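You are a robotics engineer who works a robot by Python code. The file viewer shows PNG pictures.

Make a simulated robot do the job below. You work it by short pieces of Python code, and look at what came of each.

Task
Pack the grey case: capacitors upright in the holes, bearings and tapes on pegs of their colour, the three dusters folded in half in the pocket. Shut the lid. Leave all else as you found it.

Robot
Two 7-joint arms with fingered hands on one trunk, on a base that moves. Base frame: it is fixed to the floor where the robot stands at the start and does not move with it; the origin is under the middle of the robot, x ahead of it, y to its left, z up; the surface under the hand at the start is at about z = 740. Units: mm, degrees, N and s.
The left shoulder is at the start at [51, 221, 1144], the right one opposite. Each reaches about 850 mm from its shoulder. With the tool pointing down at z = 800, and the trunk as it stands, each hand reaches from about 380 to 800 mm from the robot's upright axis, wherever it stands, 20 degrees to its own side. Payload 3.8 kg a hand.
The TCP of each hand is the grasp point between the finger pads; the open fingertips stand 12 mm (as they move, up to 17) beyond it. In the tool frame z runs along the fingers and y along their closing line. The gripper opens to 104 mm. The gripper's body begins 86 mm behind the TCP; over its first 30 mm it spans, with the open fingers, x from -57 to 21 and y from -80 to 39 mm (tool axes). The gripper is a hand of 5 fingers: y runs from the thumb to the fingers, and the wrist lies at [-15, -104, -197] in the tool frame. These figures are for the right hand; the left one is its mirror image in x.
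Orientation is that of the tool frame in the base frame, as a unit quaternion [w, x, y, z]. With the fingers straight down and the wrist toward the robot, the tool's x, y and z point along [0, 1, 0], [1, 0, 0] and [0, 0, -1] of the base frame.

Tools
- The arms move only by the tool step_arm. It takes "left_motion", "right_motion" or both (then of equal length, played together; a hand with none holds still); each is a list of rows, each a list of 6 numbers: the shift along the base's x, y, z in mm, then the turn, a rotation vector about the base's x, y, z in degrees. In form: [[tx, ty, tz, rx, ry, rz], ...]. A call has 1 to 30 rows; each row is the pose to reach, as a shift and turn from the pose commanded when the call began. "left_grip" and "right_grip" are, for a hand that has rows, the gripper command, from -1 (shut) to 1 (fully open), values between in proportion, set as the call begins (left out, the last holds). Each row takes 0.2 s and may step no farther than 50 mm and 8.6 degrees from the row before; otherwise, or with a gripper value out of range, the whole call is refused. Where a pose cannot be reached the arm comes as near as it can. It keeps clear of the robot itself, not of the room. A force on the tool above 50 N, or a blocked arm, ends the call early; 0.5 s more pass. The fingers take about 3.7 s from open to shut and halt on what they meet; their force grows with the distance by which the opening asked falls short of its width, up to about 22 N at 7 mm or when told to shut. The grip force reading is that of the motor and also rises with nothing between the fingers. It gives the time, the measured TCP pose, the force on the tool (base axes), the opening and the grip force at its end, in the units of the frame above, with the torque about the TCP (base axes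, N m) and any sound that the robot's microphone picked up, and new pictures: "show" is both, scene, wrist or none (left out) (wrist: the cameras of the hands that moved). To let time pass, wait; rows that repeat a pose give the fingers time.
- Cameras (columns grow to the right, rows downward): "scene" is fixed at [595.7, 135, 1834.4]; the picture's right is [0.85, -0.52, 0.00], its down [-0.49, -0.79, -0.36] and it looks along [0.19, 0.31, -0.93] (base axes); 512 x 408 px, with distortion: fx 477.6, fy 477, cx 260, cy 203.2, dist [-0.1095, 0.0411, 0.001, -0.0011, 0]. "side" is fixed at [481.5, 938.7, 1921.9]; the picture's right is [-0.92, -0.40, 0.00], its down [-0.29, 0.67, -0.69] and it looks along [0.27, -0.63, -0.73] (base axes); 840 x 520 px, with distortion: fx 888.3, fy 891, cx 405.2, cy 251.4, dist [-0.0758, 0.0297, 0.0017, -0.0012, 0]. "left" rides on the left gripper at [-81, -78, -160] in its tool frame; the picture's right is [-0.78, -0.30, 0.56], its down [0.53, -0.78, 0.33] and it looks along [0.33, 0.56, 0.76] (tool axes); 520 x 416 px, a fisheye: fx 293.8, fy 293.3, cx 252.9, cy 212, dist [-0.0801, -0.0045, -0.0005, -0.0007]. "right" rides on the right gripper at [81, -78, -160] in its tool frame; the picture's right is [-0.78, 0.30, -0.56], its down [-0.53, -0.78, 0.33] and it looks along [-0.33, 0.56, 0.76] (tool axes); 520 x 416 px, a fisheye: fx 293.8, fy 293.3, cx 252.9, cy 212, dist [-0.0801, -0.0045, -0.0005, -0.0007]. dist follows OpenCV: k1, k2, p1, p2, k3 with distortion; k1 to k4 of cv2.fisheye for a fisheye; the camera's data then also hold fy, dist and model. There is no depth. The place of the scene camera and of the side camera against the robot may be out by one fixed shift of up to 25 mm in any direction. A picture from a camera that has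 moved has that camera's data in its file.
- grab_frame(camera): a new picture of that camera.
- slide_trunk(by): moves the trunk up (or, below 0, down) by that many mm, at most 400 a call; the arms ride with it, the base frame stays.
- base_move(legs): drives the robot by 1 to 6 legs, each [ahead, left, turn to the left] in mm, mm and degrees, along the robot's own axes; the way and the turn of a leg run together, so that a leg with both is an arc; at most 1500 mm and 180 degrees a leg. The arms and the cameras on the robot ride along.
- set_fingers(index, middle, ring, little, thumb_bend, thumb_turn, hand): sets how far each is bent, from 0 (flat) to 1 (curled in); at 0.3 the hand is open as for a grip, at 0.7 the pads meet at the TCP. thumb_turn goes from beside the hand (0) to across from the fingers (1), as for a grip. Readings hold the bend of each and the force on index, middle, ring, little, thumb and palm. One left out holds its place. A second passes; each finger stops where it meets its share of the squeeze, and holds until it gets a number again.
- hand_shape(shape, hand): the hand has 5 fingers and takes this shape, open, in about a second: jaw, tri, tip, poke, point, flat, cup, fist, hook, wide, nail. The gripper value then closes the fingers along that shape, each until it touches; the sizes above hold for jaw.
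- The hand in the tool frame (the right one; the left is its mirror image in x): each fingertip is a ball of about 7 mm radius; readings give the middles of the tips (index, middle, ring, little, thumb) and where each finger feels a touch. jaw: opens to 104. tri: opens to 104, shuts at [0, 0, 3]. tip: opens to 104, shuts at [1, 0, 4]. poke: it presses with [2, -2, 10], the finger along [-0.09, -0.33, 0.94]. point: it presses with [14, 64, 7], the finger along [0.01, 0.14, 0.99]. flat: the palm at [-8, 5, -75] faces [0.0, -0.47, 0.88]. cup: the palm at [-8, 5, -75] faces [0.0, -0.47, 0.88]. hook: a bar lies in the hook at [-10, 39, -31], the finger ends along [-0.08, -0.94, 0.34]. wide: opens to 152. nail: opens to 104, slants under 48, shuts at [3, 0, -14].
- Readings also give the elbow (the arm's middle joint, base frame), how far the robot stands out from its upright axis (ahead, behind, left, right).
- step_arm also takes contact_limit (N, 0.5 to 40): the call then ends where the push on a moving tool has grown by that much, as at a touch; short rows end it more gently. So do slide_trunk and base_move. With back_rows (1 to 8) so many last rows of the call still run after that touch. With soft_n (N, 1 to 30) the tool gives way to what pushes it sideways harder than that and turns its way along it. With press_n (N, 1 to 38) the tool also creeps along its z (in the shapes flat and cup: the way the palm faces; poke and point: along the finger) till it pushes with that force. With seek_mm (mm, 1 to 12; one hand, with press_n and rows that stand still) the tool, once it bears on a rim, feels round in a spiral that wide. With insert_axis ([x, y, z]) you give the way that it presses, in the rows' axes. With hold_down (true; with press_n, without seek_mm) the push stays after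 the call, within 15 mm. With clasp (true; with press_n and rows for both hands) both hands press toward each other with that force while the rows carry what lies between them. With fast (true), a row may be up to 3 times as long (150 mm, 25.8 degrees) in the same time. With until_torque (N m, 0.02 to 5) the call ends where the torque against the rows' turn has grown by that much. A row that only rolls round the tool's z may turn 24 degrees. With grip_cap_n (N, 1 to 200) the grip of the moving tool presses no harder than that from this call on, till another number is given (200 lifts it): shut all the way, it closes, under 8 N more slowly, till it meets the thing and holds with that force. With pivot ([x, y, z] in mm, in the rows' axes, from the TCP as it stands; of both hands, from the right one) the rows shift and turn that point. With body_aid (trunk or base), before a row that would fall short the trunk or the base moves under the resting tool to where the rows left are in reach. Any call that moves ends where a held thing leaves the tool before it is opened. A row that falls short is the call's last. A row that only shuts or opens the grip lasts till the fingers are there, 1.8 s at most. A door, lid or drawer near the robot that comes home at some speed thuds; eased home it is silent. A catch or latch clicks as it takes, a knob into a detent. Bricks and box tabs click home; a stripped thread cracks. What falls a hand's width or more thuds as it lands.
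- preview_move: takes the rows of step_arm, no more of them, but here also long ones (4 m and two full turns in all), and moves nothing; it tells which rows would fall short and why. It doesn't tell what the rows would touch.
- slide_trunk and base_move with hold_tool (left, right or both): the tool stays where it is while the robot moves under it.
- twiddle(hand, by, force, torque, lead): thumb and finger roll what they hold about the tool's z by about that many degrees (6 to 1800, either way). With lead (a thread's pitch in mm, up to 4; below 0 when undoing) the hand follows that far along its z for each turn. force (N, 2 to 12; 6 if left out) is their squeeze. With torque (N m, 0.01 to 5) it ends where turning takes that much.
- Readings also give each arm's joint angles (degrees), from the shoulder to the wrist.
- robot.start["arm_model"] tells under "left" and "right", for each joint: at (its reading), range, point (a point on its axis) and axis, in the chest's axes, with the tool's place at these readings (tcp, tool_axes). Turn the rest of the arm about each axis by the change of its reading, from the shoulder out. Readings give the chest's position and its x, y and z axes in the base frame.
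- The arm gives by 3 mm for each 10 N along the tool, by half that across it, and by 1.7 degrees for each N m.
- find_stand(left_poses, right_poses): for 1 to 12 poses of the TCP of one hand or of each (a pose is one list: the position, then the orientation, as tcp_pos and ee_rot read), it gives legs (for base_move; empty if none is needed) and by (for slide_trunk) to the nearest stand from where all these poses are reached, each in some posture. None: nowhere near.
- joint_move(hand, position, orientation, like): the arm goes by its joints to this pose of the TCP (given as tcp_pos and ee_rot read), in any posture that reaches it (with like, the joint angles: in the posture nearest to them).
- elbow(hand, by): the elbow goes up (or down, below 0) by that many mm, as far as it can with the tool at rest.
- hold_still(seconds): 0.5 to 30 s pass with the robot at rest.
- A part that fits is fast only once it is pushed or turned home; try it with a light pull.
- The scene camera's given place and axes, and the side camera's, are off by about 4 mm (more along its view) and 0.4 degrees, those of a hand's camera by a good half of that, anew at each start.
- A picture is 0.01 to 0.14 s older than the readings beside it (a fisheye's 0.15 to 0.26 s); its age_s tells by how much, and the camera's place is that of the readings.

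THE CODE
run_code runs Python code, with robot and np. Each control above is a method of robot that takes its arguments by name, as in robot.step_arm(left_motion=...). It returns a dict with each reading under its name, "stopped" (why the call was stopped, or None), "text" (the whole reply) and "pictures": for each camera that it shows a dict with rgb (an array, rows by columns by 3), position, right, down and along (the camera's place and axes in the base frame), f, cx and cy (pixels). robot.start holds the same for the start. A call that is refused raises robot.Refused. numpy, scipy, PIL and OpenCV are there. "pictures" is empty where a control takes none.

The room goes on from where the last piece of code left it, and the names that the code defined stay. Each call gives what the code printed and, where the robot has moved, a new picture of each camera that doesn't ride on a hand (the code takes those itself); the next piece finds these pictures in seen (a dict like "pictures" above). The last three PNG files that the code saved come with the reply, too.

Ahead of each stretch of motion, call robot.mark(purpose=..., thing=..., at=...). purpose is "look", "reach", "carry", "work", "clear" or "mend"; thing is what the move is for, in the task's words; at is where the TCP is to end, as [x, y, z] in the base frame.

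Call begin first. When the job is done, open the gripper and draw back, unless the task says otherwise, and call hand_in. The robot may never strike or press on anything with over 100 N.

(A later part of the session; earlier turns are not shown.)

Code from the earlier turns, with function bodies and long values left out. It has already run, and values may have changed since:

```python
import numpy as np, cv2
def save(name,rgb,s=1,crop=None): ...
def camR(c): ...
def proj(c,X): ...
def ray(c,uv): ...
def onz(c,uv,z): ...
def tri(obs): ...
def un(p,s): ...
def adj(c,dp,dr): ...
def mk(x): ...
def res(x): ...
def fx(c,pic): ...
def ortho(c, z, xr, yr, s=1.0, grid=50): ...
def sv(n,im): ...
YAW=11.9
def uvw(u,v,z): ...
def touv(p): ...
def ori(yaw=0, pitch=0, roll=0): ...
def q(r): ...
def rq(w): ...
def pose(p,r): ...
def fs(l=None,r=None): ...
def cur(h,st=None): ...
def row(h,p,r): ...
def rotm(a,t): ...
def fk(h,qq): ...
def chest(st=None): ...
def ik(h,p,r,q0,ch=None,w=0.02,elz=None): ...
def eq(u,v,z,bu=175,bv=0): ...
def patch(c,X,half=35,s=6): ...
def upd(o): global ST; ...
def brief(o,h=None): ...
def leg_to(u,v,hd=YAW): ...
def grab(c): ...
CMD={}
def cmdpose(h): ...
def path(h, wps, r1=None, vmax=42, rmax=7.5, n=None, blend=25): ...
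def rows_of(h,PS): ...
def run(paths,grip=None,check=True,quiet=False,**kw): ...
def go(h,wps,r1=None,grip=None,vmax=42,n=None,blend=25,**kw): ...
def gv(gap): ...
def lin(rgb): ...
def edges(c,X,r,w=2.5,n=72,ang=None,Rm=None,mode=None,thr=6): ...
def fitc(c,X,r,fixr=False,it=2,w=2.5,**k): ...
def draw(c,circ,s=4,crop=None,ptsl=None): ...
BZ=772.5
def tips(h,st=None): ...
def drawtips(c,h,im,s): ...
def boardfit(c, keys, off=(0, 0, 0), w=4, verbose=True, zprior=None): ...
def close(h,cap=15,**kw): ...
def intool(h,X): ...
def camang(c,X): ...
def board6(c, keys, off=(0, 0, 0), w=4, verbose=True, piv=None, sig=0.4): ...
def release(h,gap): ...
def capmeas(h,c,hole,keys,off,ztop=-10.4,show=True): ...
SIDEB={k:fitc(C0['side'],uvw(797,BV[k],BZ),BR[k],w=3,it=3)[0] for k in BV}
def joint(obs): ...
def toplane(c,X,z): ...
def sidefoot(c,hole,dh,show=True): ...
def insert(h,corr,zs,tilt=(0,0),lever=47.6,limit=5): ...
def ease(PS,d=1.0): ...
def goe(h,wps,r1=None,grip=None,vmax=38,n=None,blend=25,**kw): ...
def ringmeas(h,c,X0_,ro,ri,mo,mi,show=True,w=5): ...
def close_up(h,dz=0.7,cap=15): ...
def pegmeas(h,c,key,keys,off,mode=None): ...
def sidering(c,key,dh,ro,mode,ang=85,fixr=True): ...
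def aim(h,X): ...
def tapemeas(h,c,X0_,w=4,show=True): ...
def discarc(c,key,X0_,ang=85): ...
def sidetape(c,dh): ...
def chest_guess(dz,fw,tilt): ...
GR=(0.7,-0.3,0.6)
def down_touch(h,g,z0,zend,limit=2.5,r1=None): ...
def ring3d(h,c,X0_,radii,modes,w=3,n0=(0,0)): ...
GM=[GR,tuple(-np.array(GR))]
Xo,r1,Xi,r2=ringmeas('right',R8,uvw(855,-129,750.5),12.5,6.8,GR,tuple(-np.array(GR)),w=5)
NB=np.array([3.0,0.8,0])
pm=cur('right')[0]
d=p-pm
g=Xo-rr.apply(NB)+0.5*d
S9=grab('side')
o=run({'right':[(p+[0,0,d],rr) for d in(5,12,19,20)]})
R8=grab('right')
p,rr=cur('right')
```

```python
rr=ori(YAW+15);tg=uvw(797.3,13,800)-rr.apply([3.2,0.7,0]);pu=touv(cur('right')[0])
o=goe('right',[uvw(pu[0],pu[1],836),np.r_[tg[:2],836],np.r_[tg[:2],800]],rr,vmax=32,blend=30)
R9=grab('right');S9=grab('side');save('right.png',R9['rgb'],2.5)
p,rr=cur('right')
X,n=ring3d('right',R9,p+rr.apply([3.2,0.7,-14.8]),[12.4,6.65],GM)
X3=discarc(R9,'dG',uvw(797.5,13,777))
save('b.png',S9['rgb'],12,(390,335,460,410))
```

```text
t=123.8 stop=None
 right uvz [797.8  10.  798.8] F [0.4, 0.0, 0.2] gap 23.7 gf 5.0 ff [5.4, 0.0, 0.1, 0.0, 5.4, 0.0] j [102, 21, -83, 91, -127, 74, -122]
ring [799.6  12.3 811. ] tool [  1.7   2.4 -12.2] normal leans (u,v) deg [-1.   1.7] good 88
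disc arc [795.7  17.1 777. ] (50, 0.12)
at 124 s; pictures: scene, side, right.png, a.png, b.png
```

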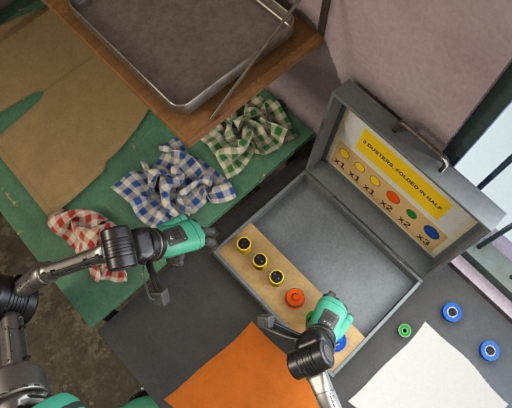

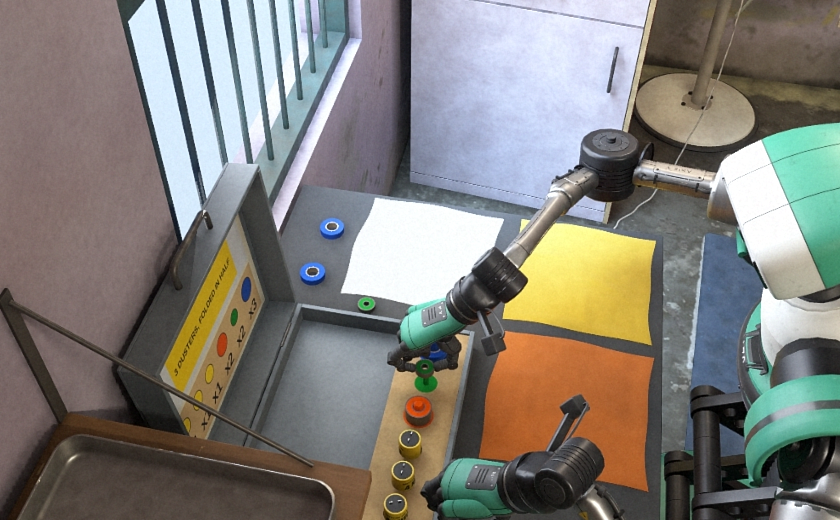

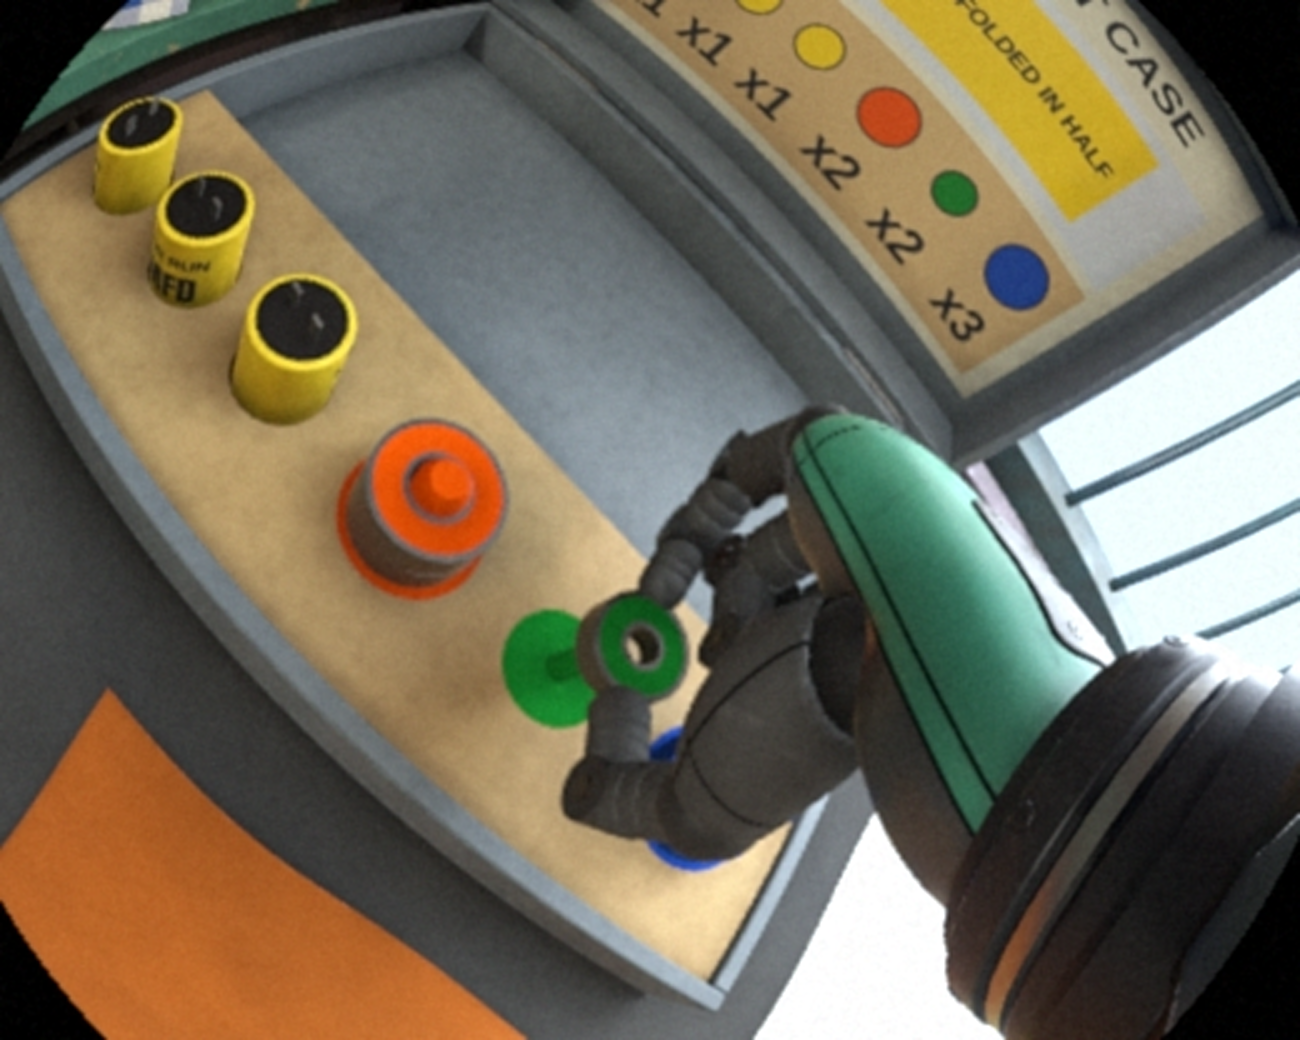

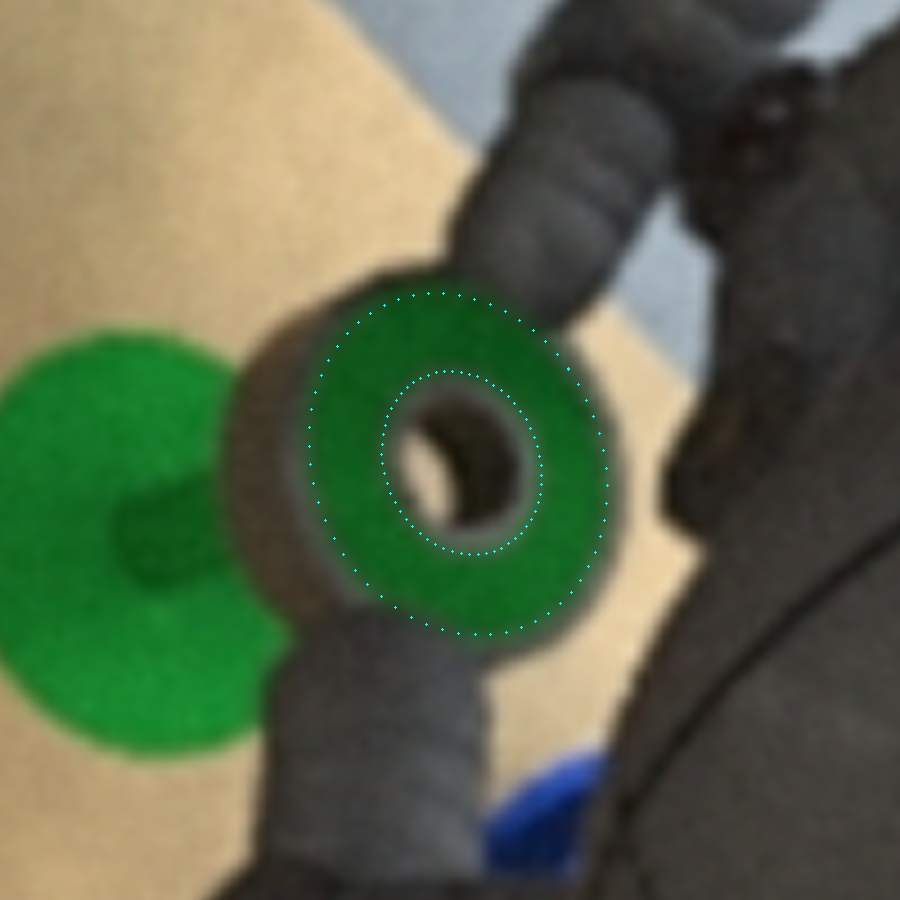

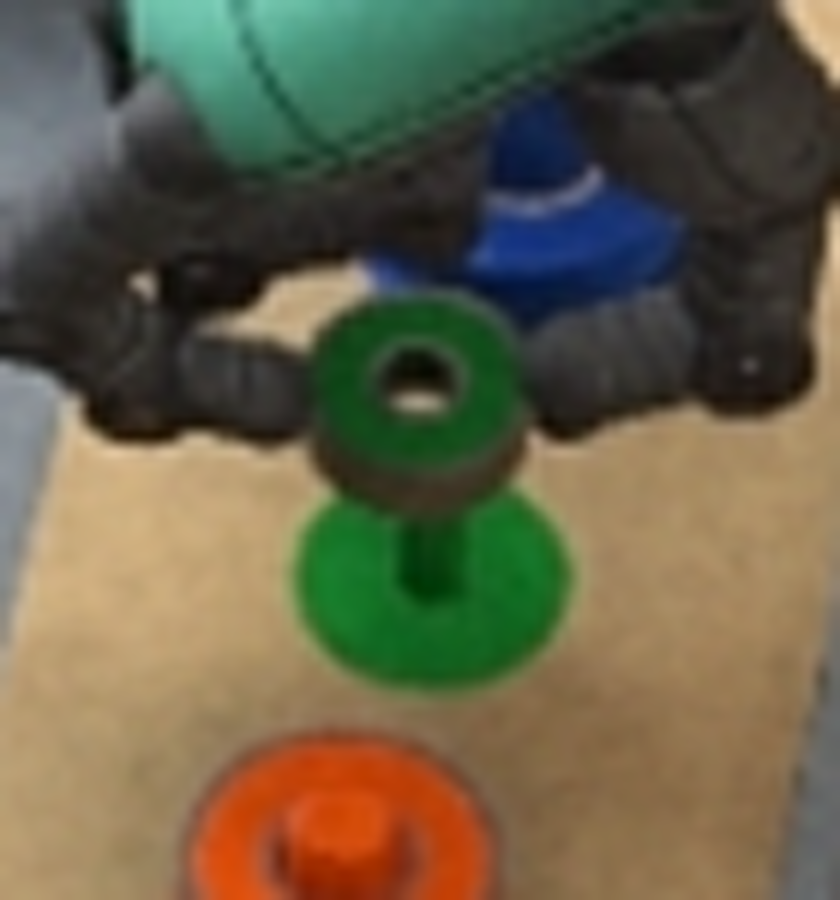

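```python
def sidegreen(c,dh):
    X0_=SIDEB['dG']+[0,0,dh]
    X,r_,E,qy=fitc(c,X0_+uvw(1.5,-2,0),12.6,w=3.5,it=4,mode=(0.8,-0.3,0.7),thr=3)
    uv=proj(c,X)[0].astype(int);sv('b.png',draw(c,[(X,r_),(SIDEB['dG'],17.6)],20,(uv[0]-22,uv[1]-16,uv[0]+22,min(520,uv[1]+30)),ptsl=E))
    print('side ring',touv(X),round(r_,2),qy,'rel',touv(X-SIDEB['dG']));return X
Xs=sidegreen(S9,36)
Xo,r1,Xi,r2=ringmeas('right',R9,p+rr.apply([3.2,0.7,-14.8]),12.4,6.7,GR,tuple(-np.array(GR)),w=3,show=False)
print('hand rel',touv(Xo-X3))
print(joint([(R9,X3,toplane(R9,Xo,X3[2]),1),(S9,SIDEB['dG'],toplane(S9,Xs,BZ),1)]))
```

```text
side ring [800.2   8.7 808.5] 12.57 (53, 0.27) rel [ 3.3 -4.1 36. ]
outer [798.1  12.2 813.6] 13.24 (46, 0.23) inner [798.   13.2 813.6] 6.51 (56, 0.1) tool [  2.1   0.8 -14.8]
hand rel [ 2.4 -4.9 36.6]
(array([ 3.6, -5.5, 34.5]), array([-0.2,  0.2,  0.2, -0.2]))
at 124 s; pictures: b.png
```

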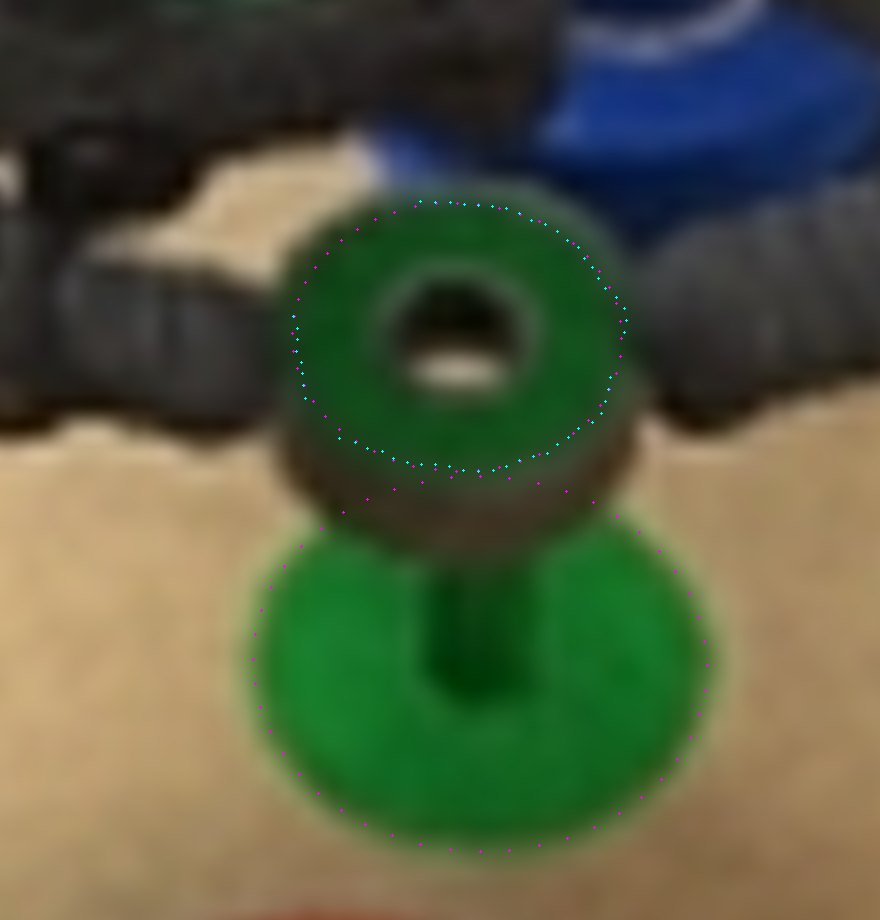

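```python
o=insert('right',(-3.1,4.4),(799.5,797,793,787,780,775,772,769),limit=2.5)
print(o['right_touch'])
R6=grab('right');save('right.png',R6['rgb'],5,(160,160,360,360))
```

```text
t=126.2 stop=stopped in row 8 (right hand): the force on the tool changed by as much as was asked; the commanded pose now lies on the row's line, as far along as the tool got
 right uvz [795.6  14.2 771.3] F [-0.1, -0.3, 0.0] gap 23.9 gf 4.9 ff [5.3, 0.0, 0.0, 0.0, 5.5, 0.1] j [100, 20, -85, 91, -130, 72, -120]
[0.02, 0.01, 0.01]
[[0.8, 14.4, -11.8], None, None, None, [1.9, -15.4, -14.7]]
at 126 s; pictures: scene, side, right.png
```

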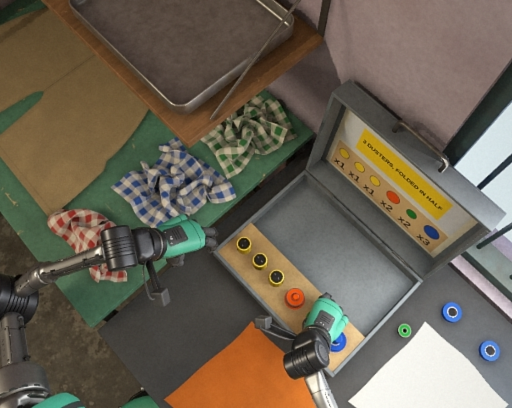

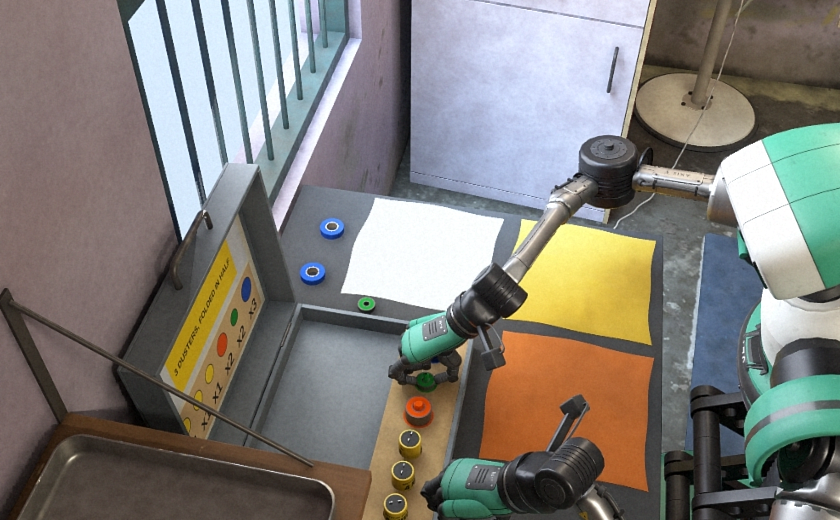

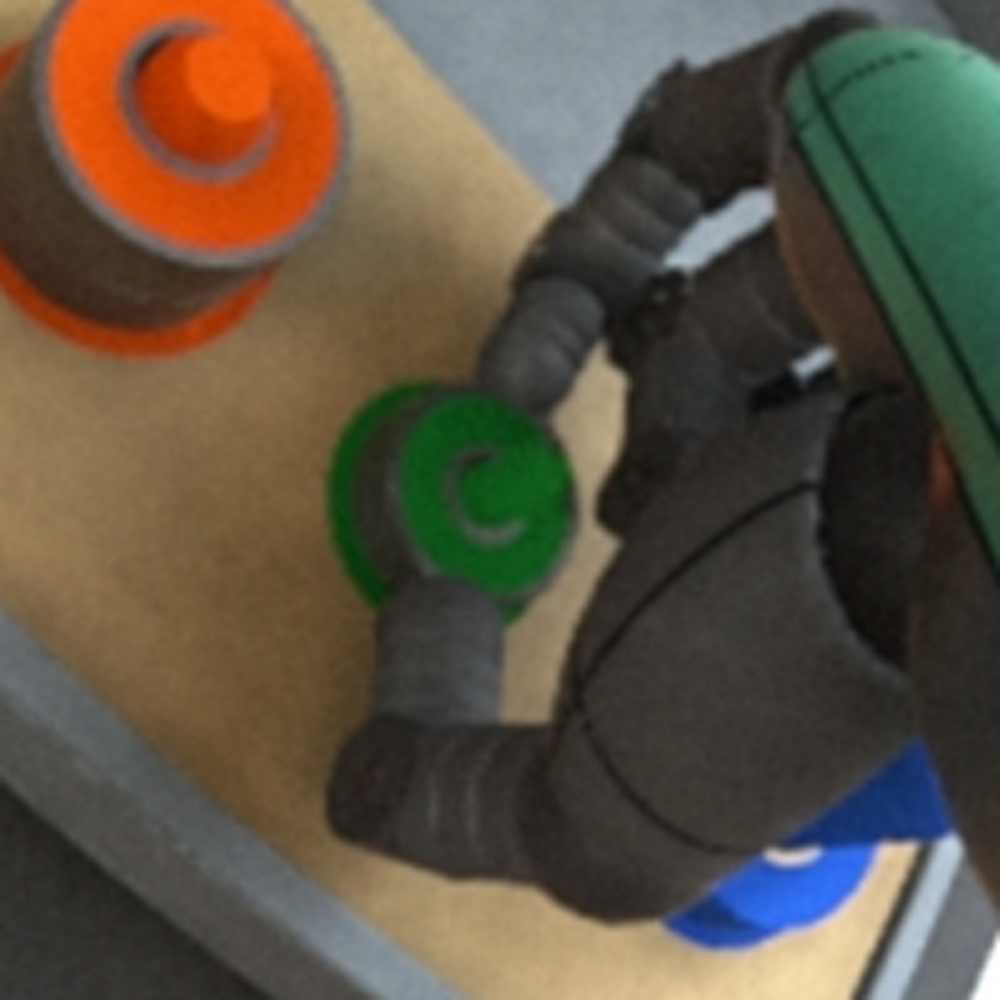

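```python
PG=touv(cur('right')[0]).copy()
robot.mark(purpose='clear',thing='green bearing',at=[float(a) for a in uvw(796,14,830)])
release('right',36)
robot.mark(purpose='reach',thing='green bearing',at=[float(a) for a in uvw(929,-147,736)])
pu=touv(cur('right')[0])
o=goe('right',[uvw(pu[0],pu[1],836),uvw(915,-140,830),uvw(929,-147,772)],ori(YAW),grip=gv(41),vmax=36,blend=28)
R7=grab('right');save('right.png',R7['rgb'],2.5)
for z in(749,752,750.5): Xo,r1,Xi,r2=ringmeas('right',R7,uvw(930,-145,z),12.4,6.7,GR,tuple(-np.array(GR)),w=4)
```

```text
t=130.9 stop=None
 right uvz [ 928.3 -147.5  771.9] F [-0.2, 0.3, 0.2] gap 41.4 gf 0.1 ff [0.0, 0.0, 0.0, 0.0, 0.1, 0.0] j [101, 25, -82, 66, -124, 64, -134]
outer [ 931.3 -144.5  749. ] 12.53 (72, 0.09) inner [ 931.3 -144.5  749. ] 6.79 (72, 0.09) tool [ 3.   2.9 22.9]
outer [ 930.  -143.2  752. ] 12.33 (72, 0.08) inner [ 929.9 -143.2  752. ] 6.68 (72, 0.09) tool [ 4.2  1.6 19.9]
outer [ 930.6 -143.9  750.5] 12.43 (72, 0.09) inner [ 930.6 -143.9  750.5] 6.74 (72, 0.09) tool [ 3.6  2.2 21.4]
at 131 s; pictures: scene, side, right.png, a.png
```

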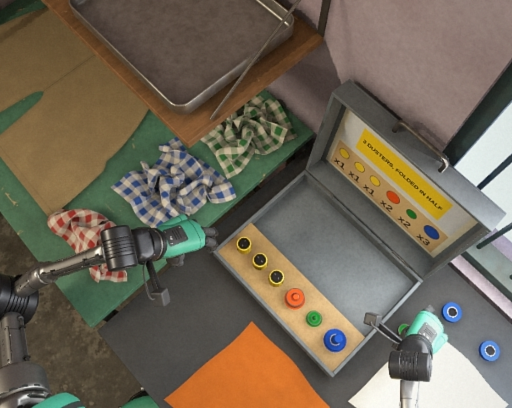

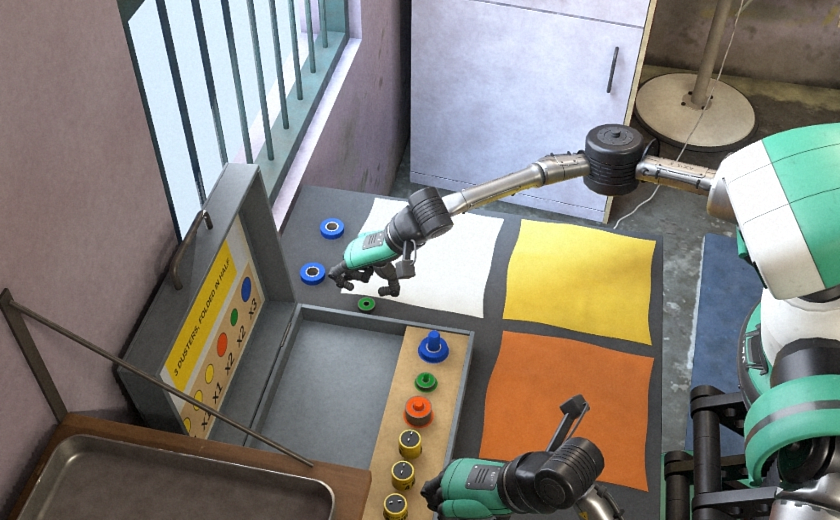

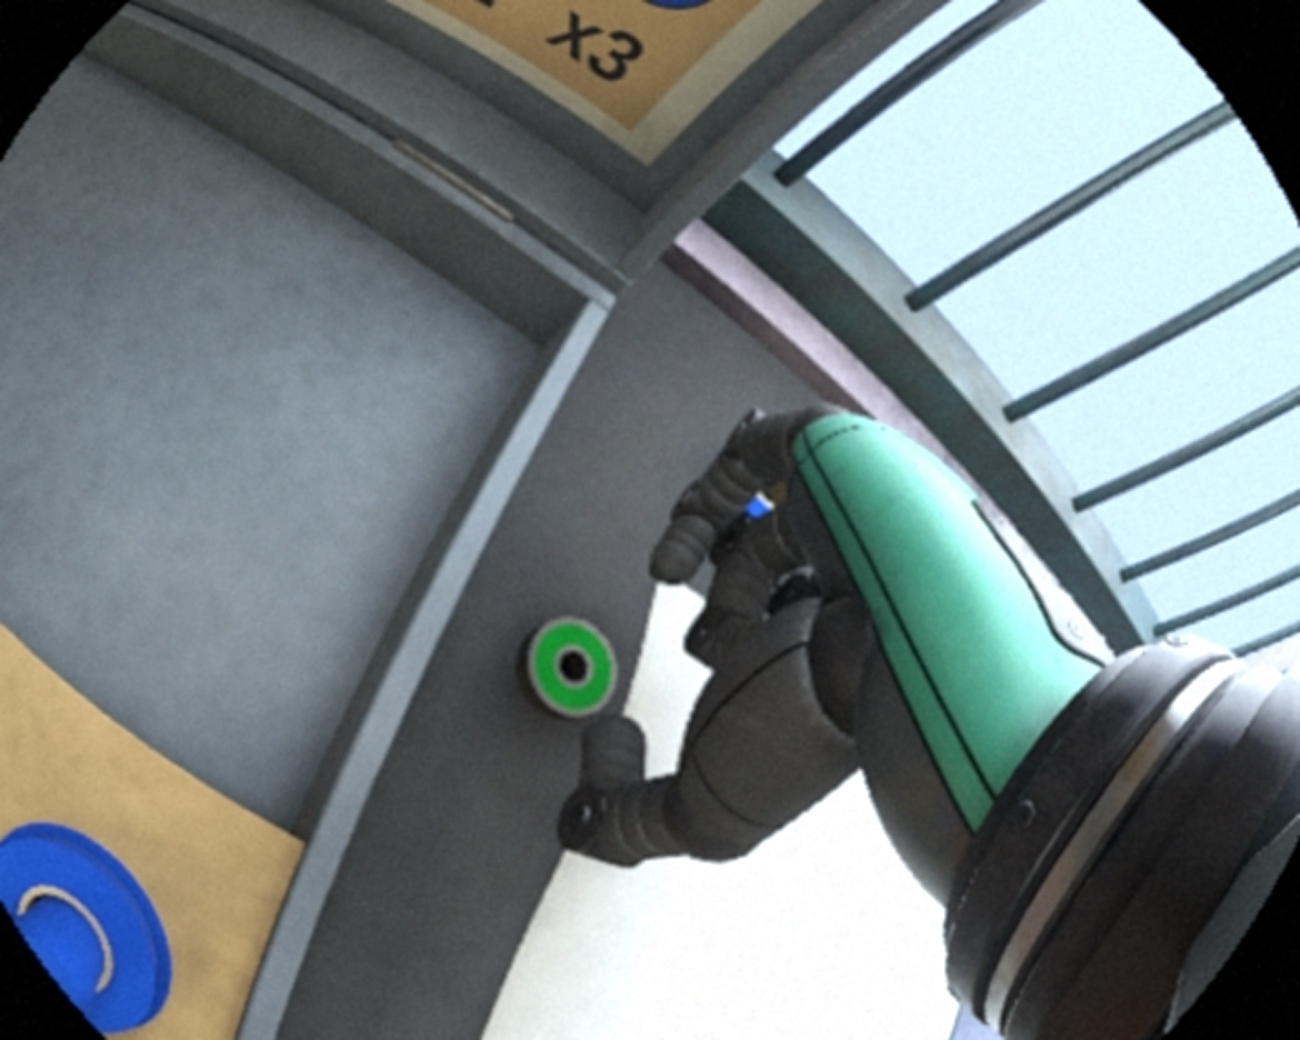

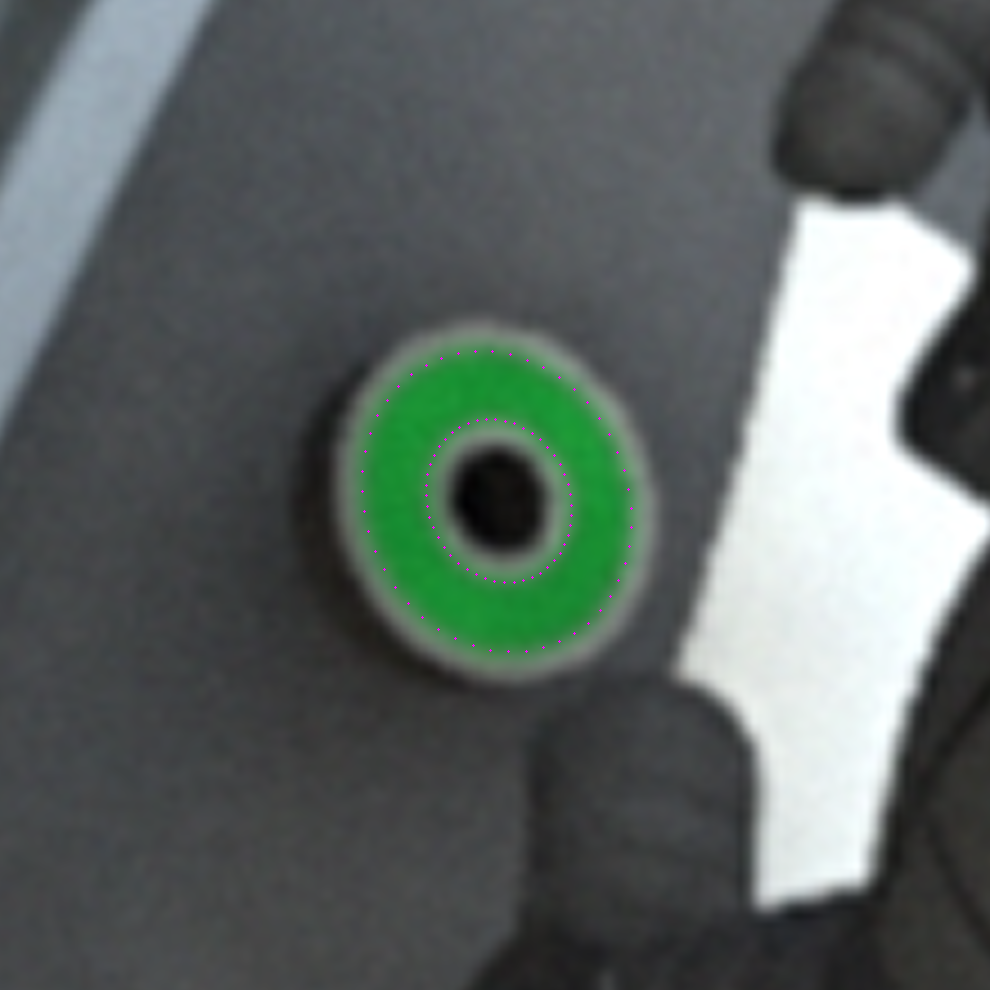

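```python
p,rr=cmdpose('right');pm=cur('right')[0];d=p-pm;d[2]=0
g=uvw(930.4,-143.7,750)-rr.apply(NB)+0.5*d;print(touv(g))
o=run({'right':[(np.r_[g[:2],z],rr) for z in(758,746,740,736,733,730)]},contact_limit=3)
assert 732<o['right_tcp_pos'][2]<739
p,rr=cur('right');CMD.clear()
o=run({'right':[(p,rr)]},grip=-1,check=False,press_n=3,grip_cap_n=5);print(o['right_fingertips'],o['right_touch'])
robot.mark(purpose='carry',thing='green bearing',at=[float(a) for a in uvw(796,14,780)])
p,rr=cur('right');CMD.clear()
o=run({'right':[(p+[0,0,d],rr) for d in(5,12,20)]})
R8=grab('right');p,rr=cur('right')
X,n=ring3d('right',R8,p+rr.apply([3,0.7,-15]),[12.4,6.65],GM)
```

```text
[ 929.9 -146.5  750. ]
t=133.6 stop=stopped in row 6 (right hand): the force on the tool changed by as much as was asked; the commanded pose now lies on the row's line, as far along as the tool got
 right uvz [ 929.7 -146.4  735. ] F [0.4, -0.3, 2.1] gap 40.9 gf 0.0 ff [2.2, 0.1, 0.0, 0.0, 0.0, 0.0] j [98, 24, -83, 64, -126, 60, -133]
t=135.1 stop=None
 right uvz [ 928.7 -146.7  734.4] F [-0.8, -0.6, 1.7] gap 25.3 gf 5.2 ff [6.1, 0.0, 0.1, 0.0, 5.3, 0.1] j [98, 24, -83, 64, -126, 60, -133]
[[2.5, 19.0, -13.9], [-8.7, -3.9, -52.1], [-24.2, -6.8, -59.5], [-35.1, -8.3, -65.2], [2.1, -21.1, -14.0]] [[1.7, 14.4, -11.9], None, None, None, [3.0, -14.7, -15.0]]
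t=136.2 stop=None
 right uvz [ 929.1 -146.2  753.5] F [0.0, 0.3, 0.1] gap 24.4 gf 5.3 ff [5.0, 0.0, 0.0, 0.1, 4.8, 0.1] j [99, 25, -83, 65, -125, 62, -134]
ring [ 930.1 -143.   768.6] tool [  3.2   1.1 -15.1] normal leans (u,v) deg [-0.2 -1. ] good 114
at 136 s; pictures: scene, side, a.png
```

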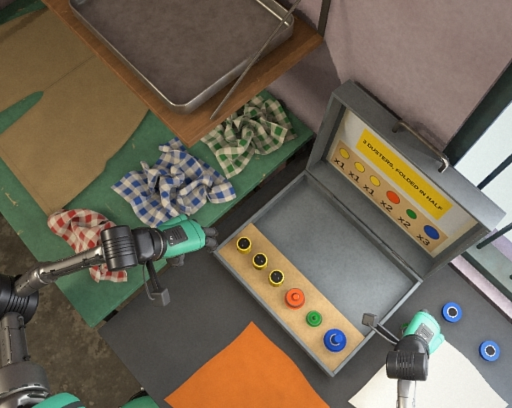

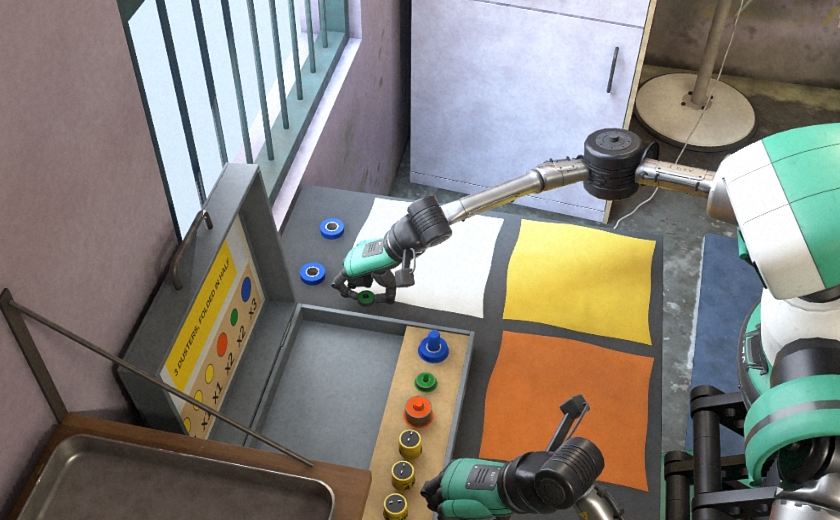

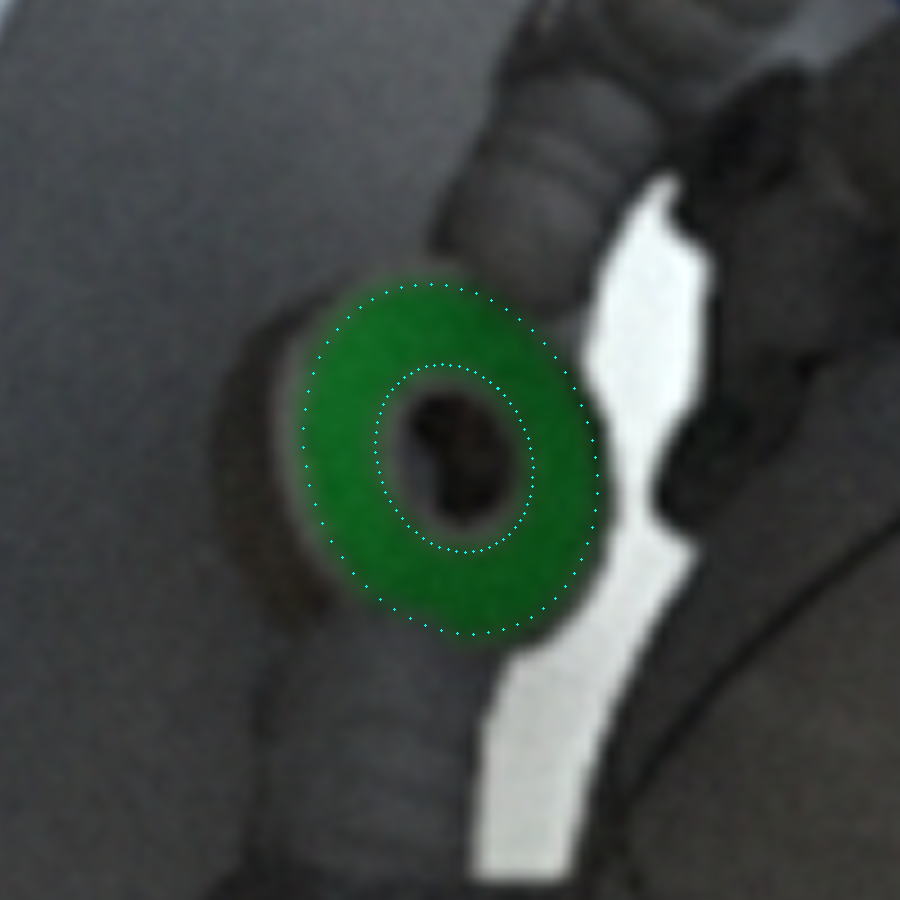

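```python
rr=ori(YAW+15);pu=touv(cur('right')[0])
o=goe('right',[uvw(pu[0],pu[1],836),uvw(794.3,14.2,836),uvw(794.3,14.2,800)],rr,vmax=32,blend=30)
R9=grab('right');S9=grab('side')
p,rr=cur('right')
X,n=ring3d('right',R9,p+rr.apply([3.2,1.1,-15.1]),[12.4,6.65],GM)
Xi,r2,E,qy=fitc(R9,p+rr.apply([3.2,1.1,-15.1]),6.65,w=1.8,it=3,mode=GM[1],thr=3);print(touv(Xi),r2,qy)
X3=discarc(R9,'dG',uvw(795.7,17,777))
X,r_,E,qy=fitc(S9,SIDEB['dG']+[0,0,36],12.6,w=3,it=4,mode=(0.8,-0.3,0.7),thr=3);print('side rel',touv(X-SIDEB['dG']),r_,qy)
uv=proj(S9,X)[0].astype(int);sv('b.png',draw(S9,[(X,r_),(SIDEB['dG'],17.6)],20,(uv[0]-22,uv[1]-16,uv[0]+22,min(520,uv[1]+30)),ptsl=E))
print('hand rel',touv(Xi-X3))
print(joint([(R9,X3,toplane(R9,Xi,X3[2]),1),(S9,SIDEB['dG'],toplane(S9,X,BZ),1)]))
```

```text
t=139.0 stop=None
 right uvz [794.3  14.9 800. ] F [-0.2, 0.1, 0.0] gap 24.4 gf 5.6 ff [4.6, 0.0, 0.0, 0.0, 4.7, 0.1] j [103, 20, -84, 91, -126, 74, -121]
ring [795.5  17.6 813.1] tool [  2.3   1.8 -13.1] normal leans (u,v) deg [0.2 1.3] good 89
[794.2  18.3 815.1] 6.479894369965927 (56, 0.11)
disc arc [795.4  17.  777. ] (50, 0.15)
side rel [ 1.4  0.1 36. ] 13.246994616074364 (50, 0.26)
hand rel [-1.1  1.3 38.1]
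(array([ 1.3, -0.3, 34.8]), array([ 0.3, -0.3, -0.3,  0.3]))
at 139 s; pictures: scene, side, a.png, b.png
```

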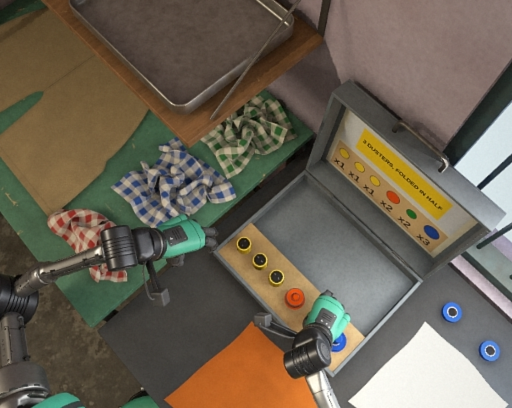

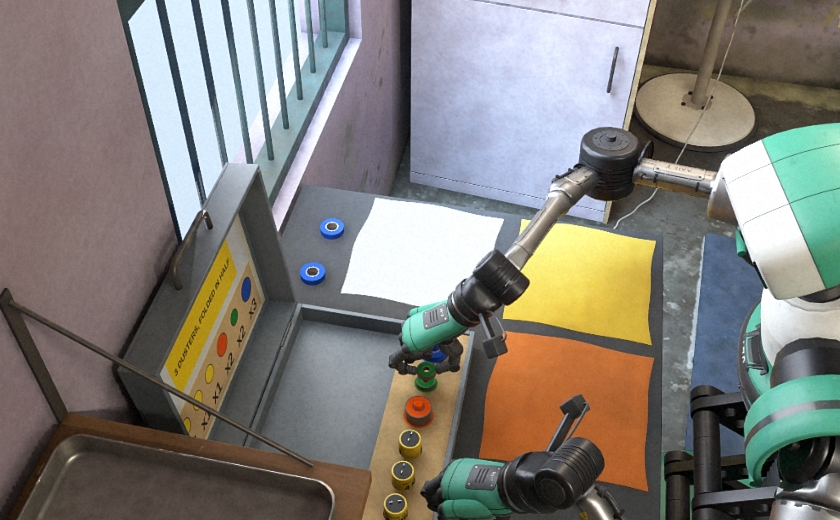

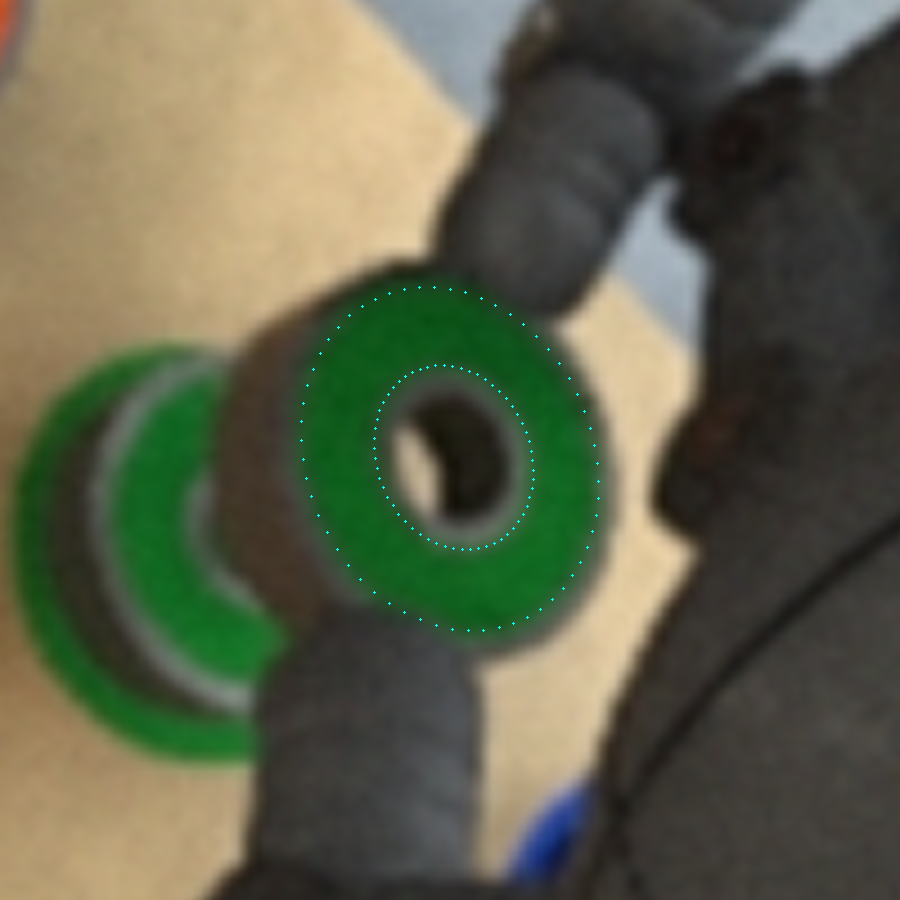

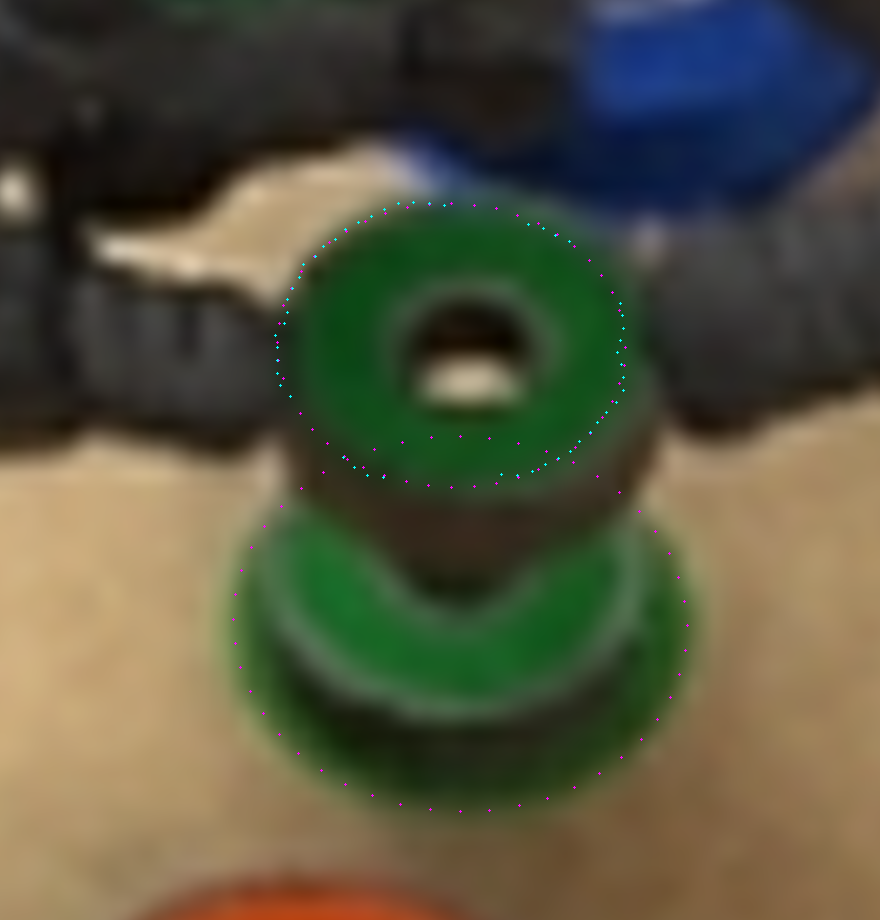

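```python
o=insert('right',(0.2,-0.8),(798,795,791,786,782,779,776),limit=2.5)
R6=grab('right');save('right.png',R6['rgb'],5,(160,160,360,360))
```

```text
t=141.2 stop=stopped in row 7 (right hand): the force on the tool changed by as much as was asked; the commanded pose now lies on the row's line, as far along as the tool got
 right uvz [795.4  13.6 779.9] F [0.3, 0.3, 0.3] gap 24.2 gf 4.9 ff [5.1, 0.0, 0.1, 0.0, 4.9, 0.0] j [102, 20, -86, 91, -128, 72, -120]
[-0.04, 0.02, 0.0]
at 141 s; pictures: scene, side, right.png
```

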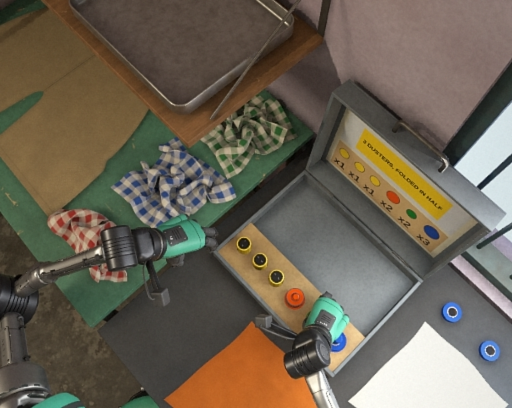

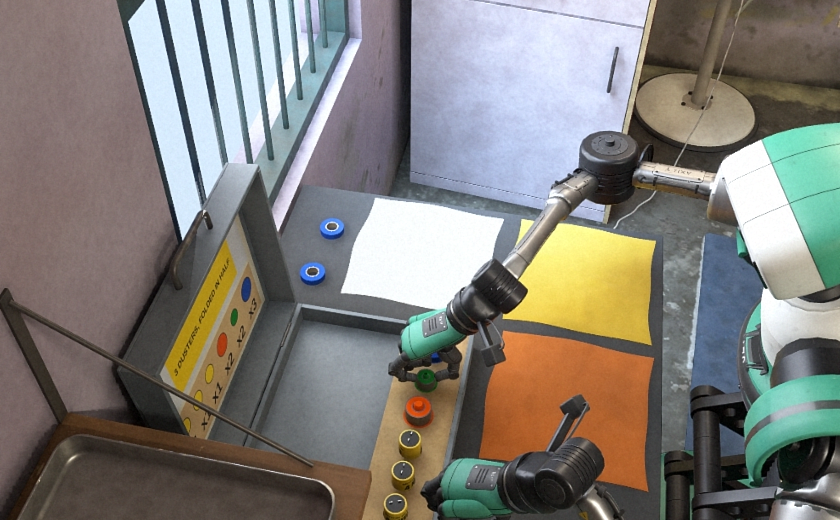

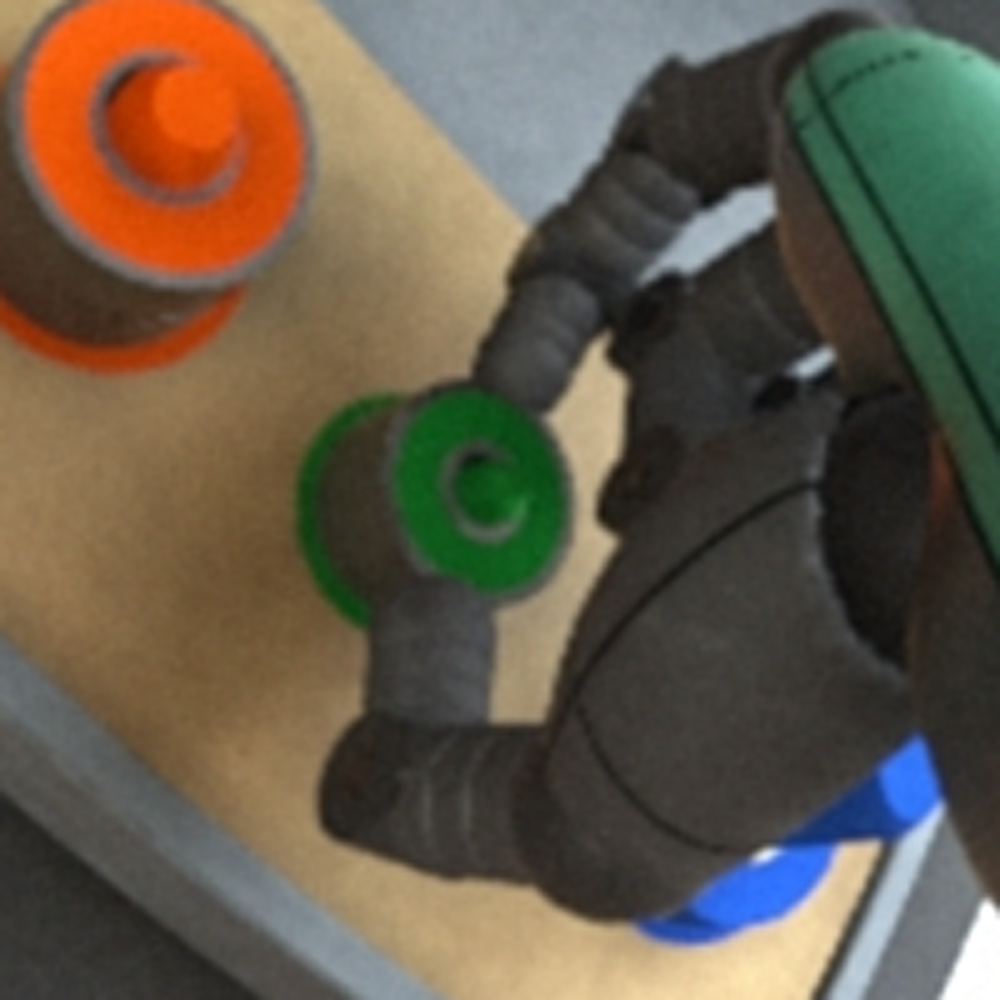

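```python
robot.mark(purpose='clear',thing='green bearing',at=[float(a) for a in uvw(796,14,835)])
release('right',38)
robot.mark(purpose='reach',thing='blue tape',at=[float(a) for a in uvw(1040,-194,753)])
pu=touv(cur('right')[0])
o=go('right',[uvw(pu[0],pu[1],845),uvw(900,-190,850)],ori(YAW-5),grip=gv(60),blend=30)
o=upd(robot.hand_shape(shape='tri',hand='right'))
o=upd(robot.base_move(legs=[[52,0,0]]));CMD.clear();brief(o);print(touv(np.r_[o['robot x, y, heading'][:2],0]),o['robot x, y, heading'])
for (u,v) in((1040,-194),(1035,-311)):
  for yw in(-5,-15):
    print(robot.preview_move(right_motion=[row('right',uvw(u,v,z),ori(YAW+yw)) for z in(800,750)])['text'].split('\n')[0])
```

```text
t=144.8 stop=None
 right uvz [ 899.5 -190.1  849.8] F [0.0, 0.1, 0.2] gap 60.3 gf 0.2 ff [0.0, 0.0, 0.1, 0.1, 0.0, 0.1] j [107, 34, -80, 78, -121, 74, -130]
t=147.2 stop=None
 left uvz [741.4 270.5 881.1] F [-0.1, 0.0, 0.0] gap 50.4 gf 0.1 ff [0.1, 0.0, 0.1, 0.0, 0.0, 0.0] j [42, 65, 0, 124, 68, -89, 21]
 right uvz [ 951.  -189.7  851.4] F [0.3, 0.2, 0.6] gap 98.0 gf 0.1 ff [0.0, 0.1, 0.0, 0.0, 0.1, 0.0] j [107, 34, -80, 78, -121, 74, -130]
[229.8 -32.8   0. ] [231.6, 15.3, 11.7]
every row is in reach
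every row is in reach
every row is in reach
every row is in reach
at 149 s; pictures: scene, side
```

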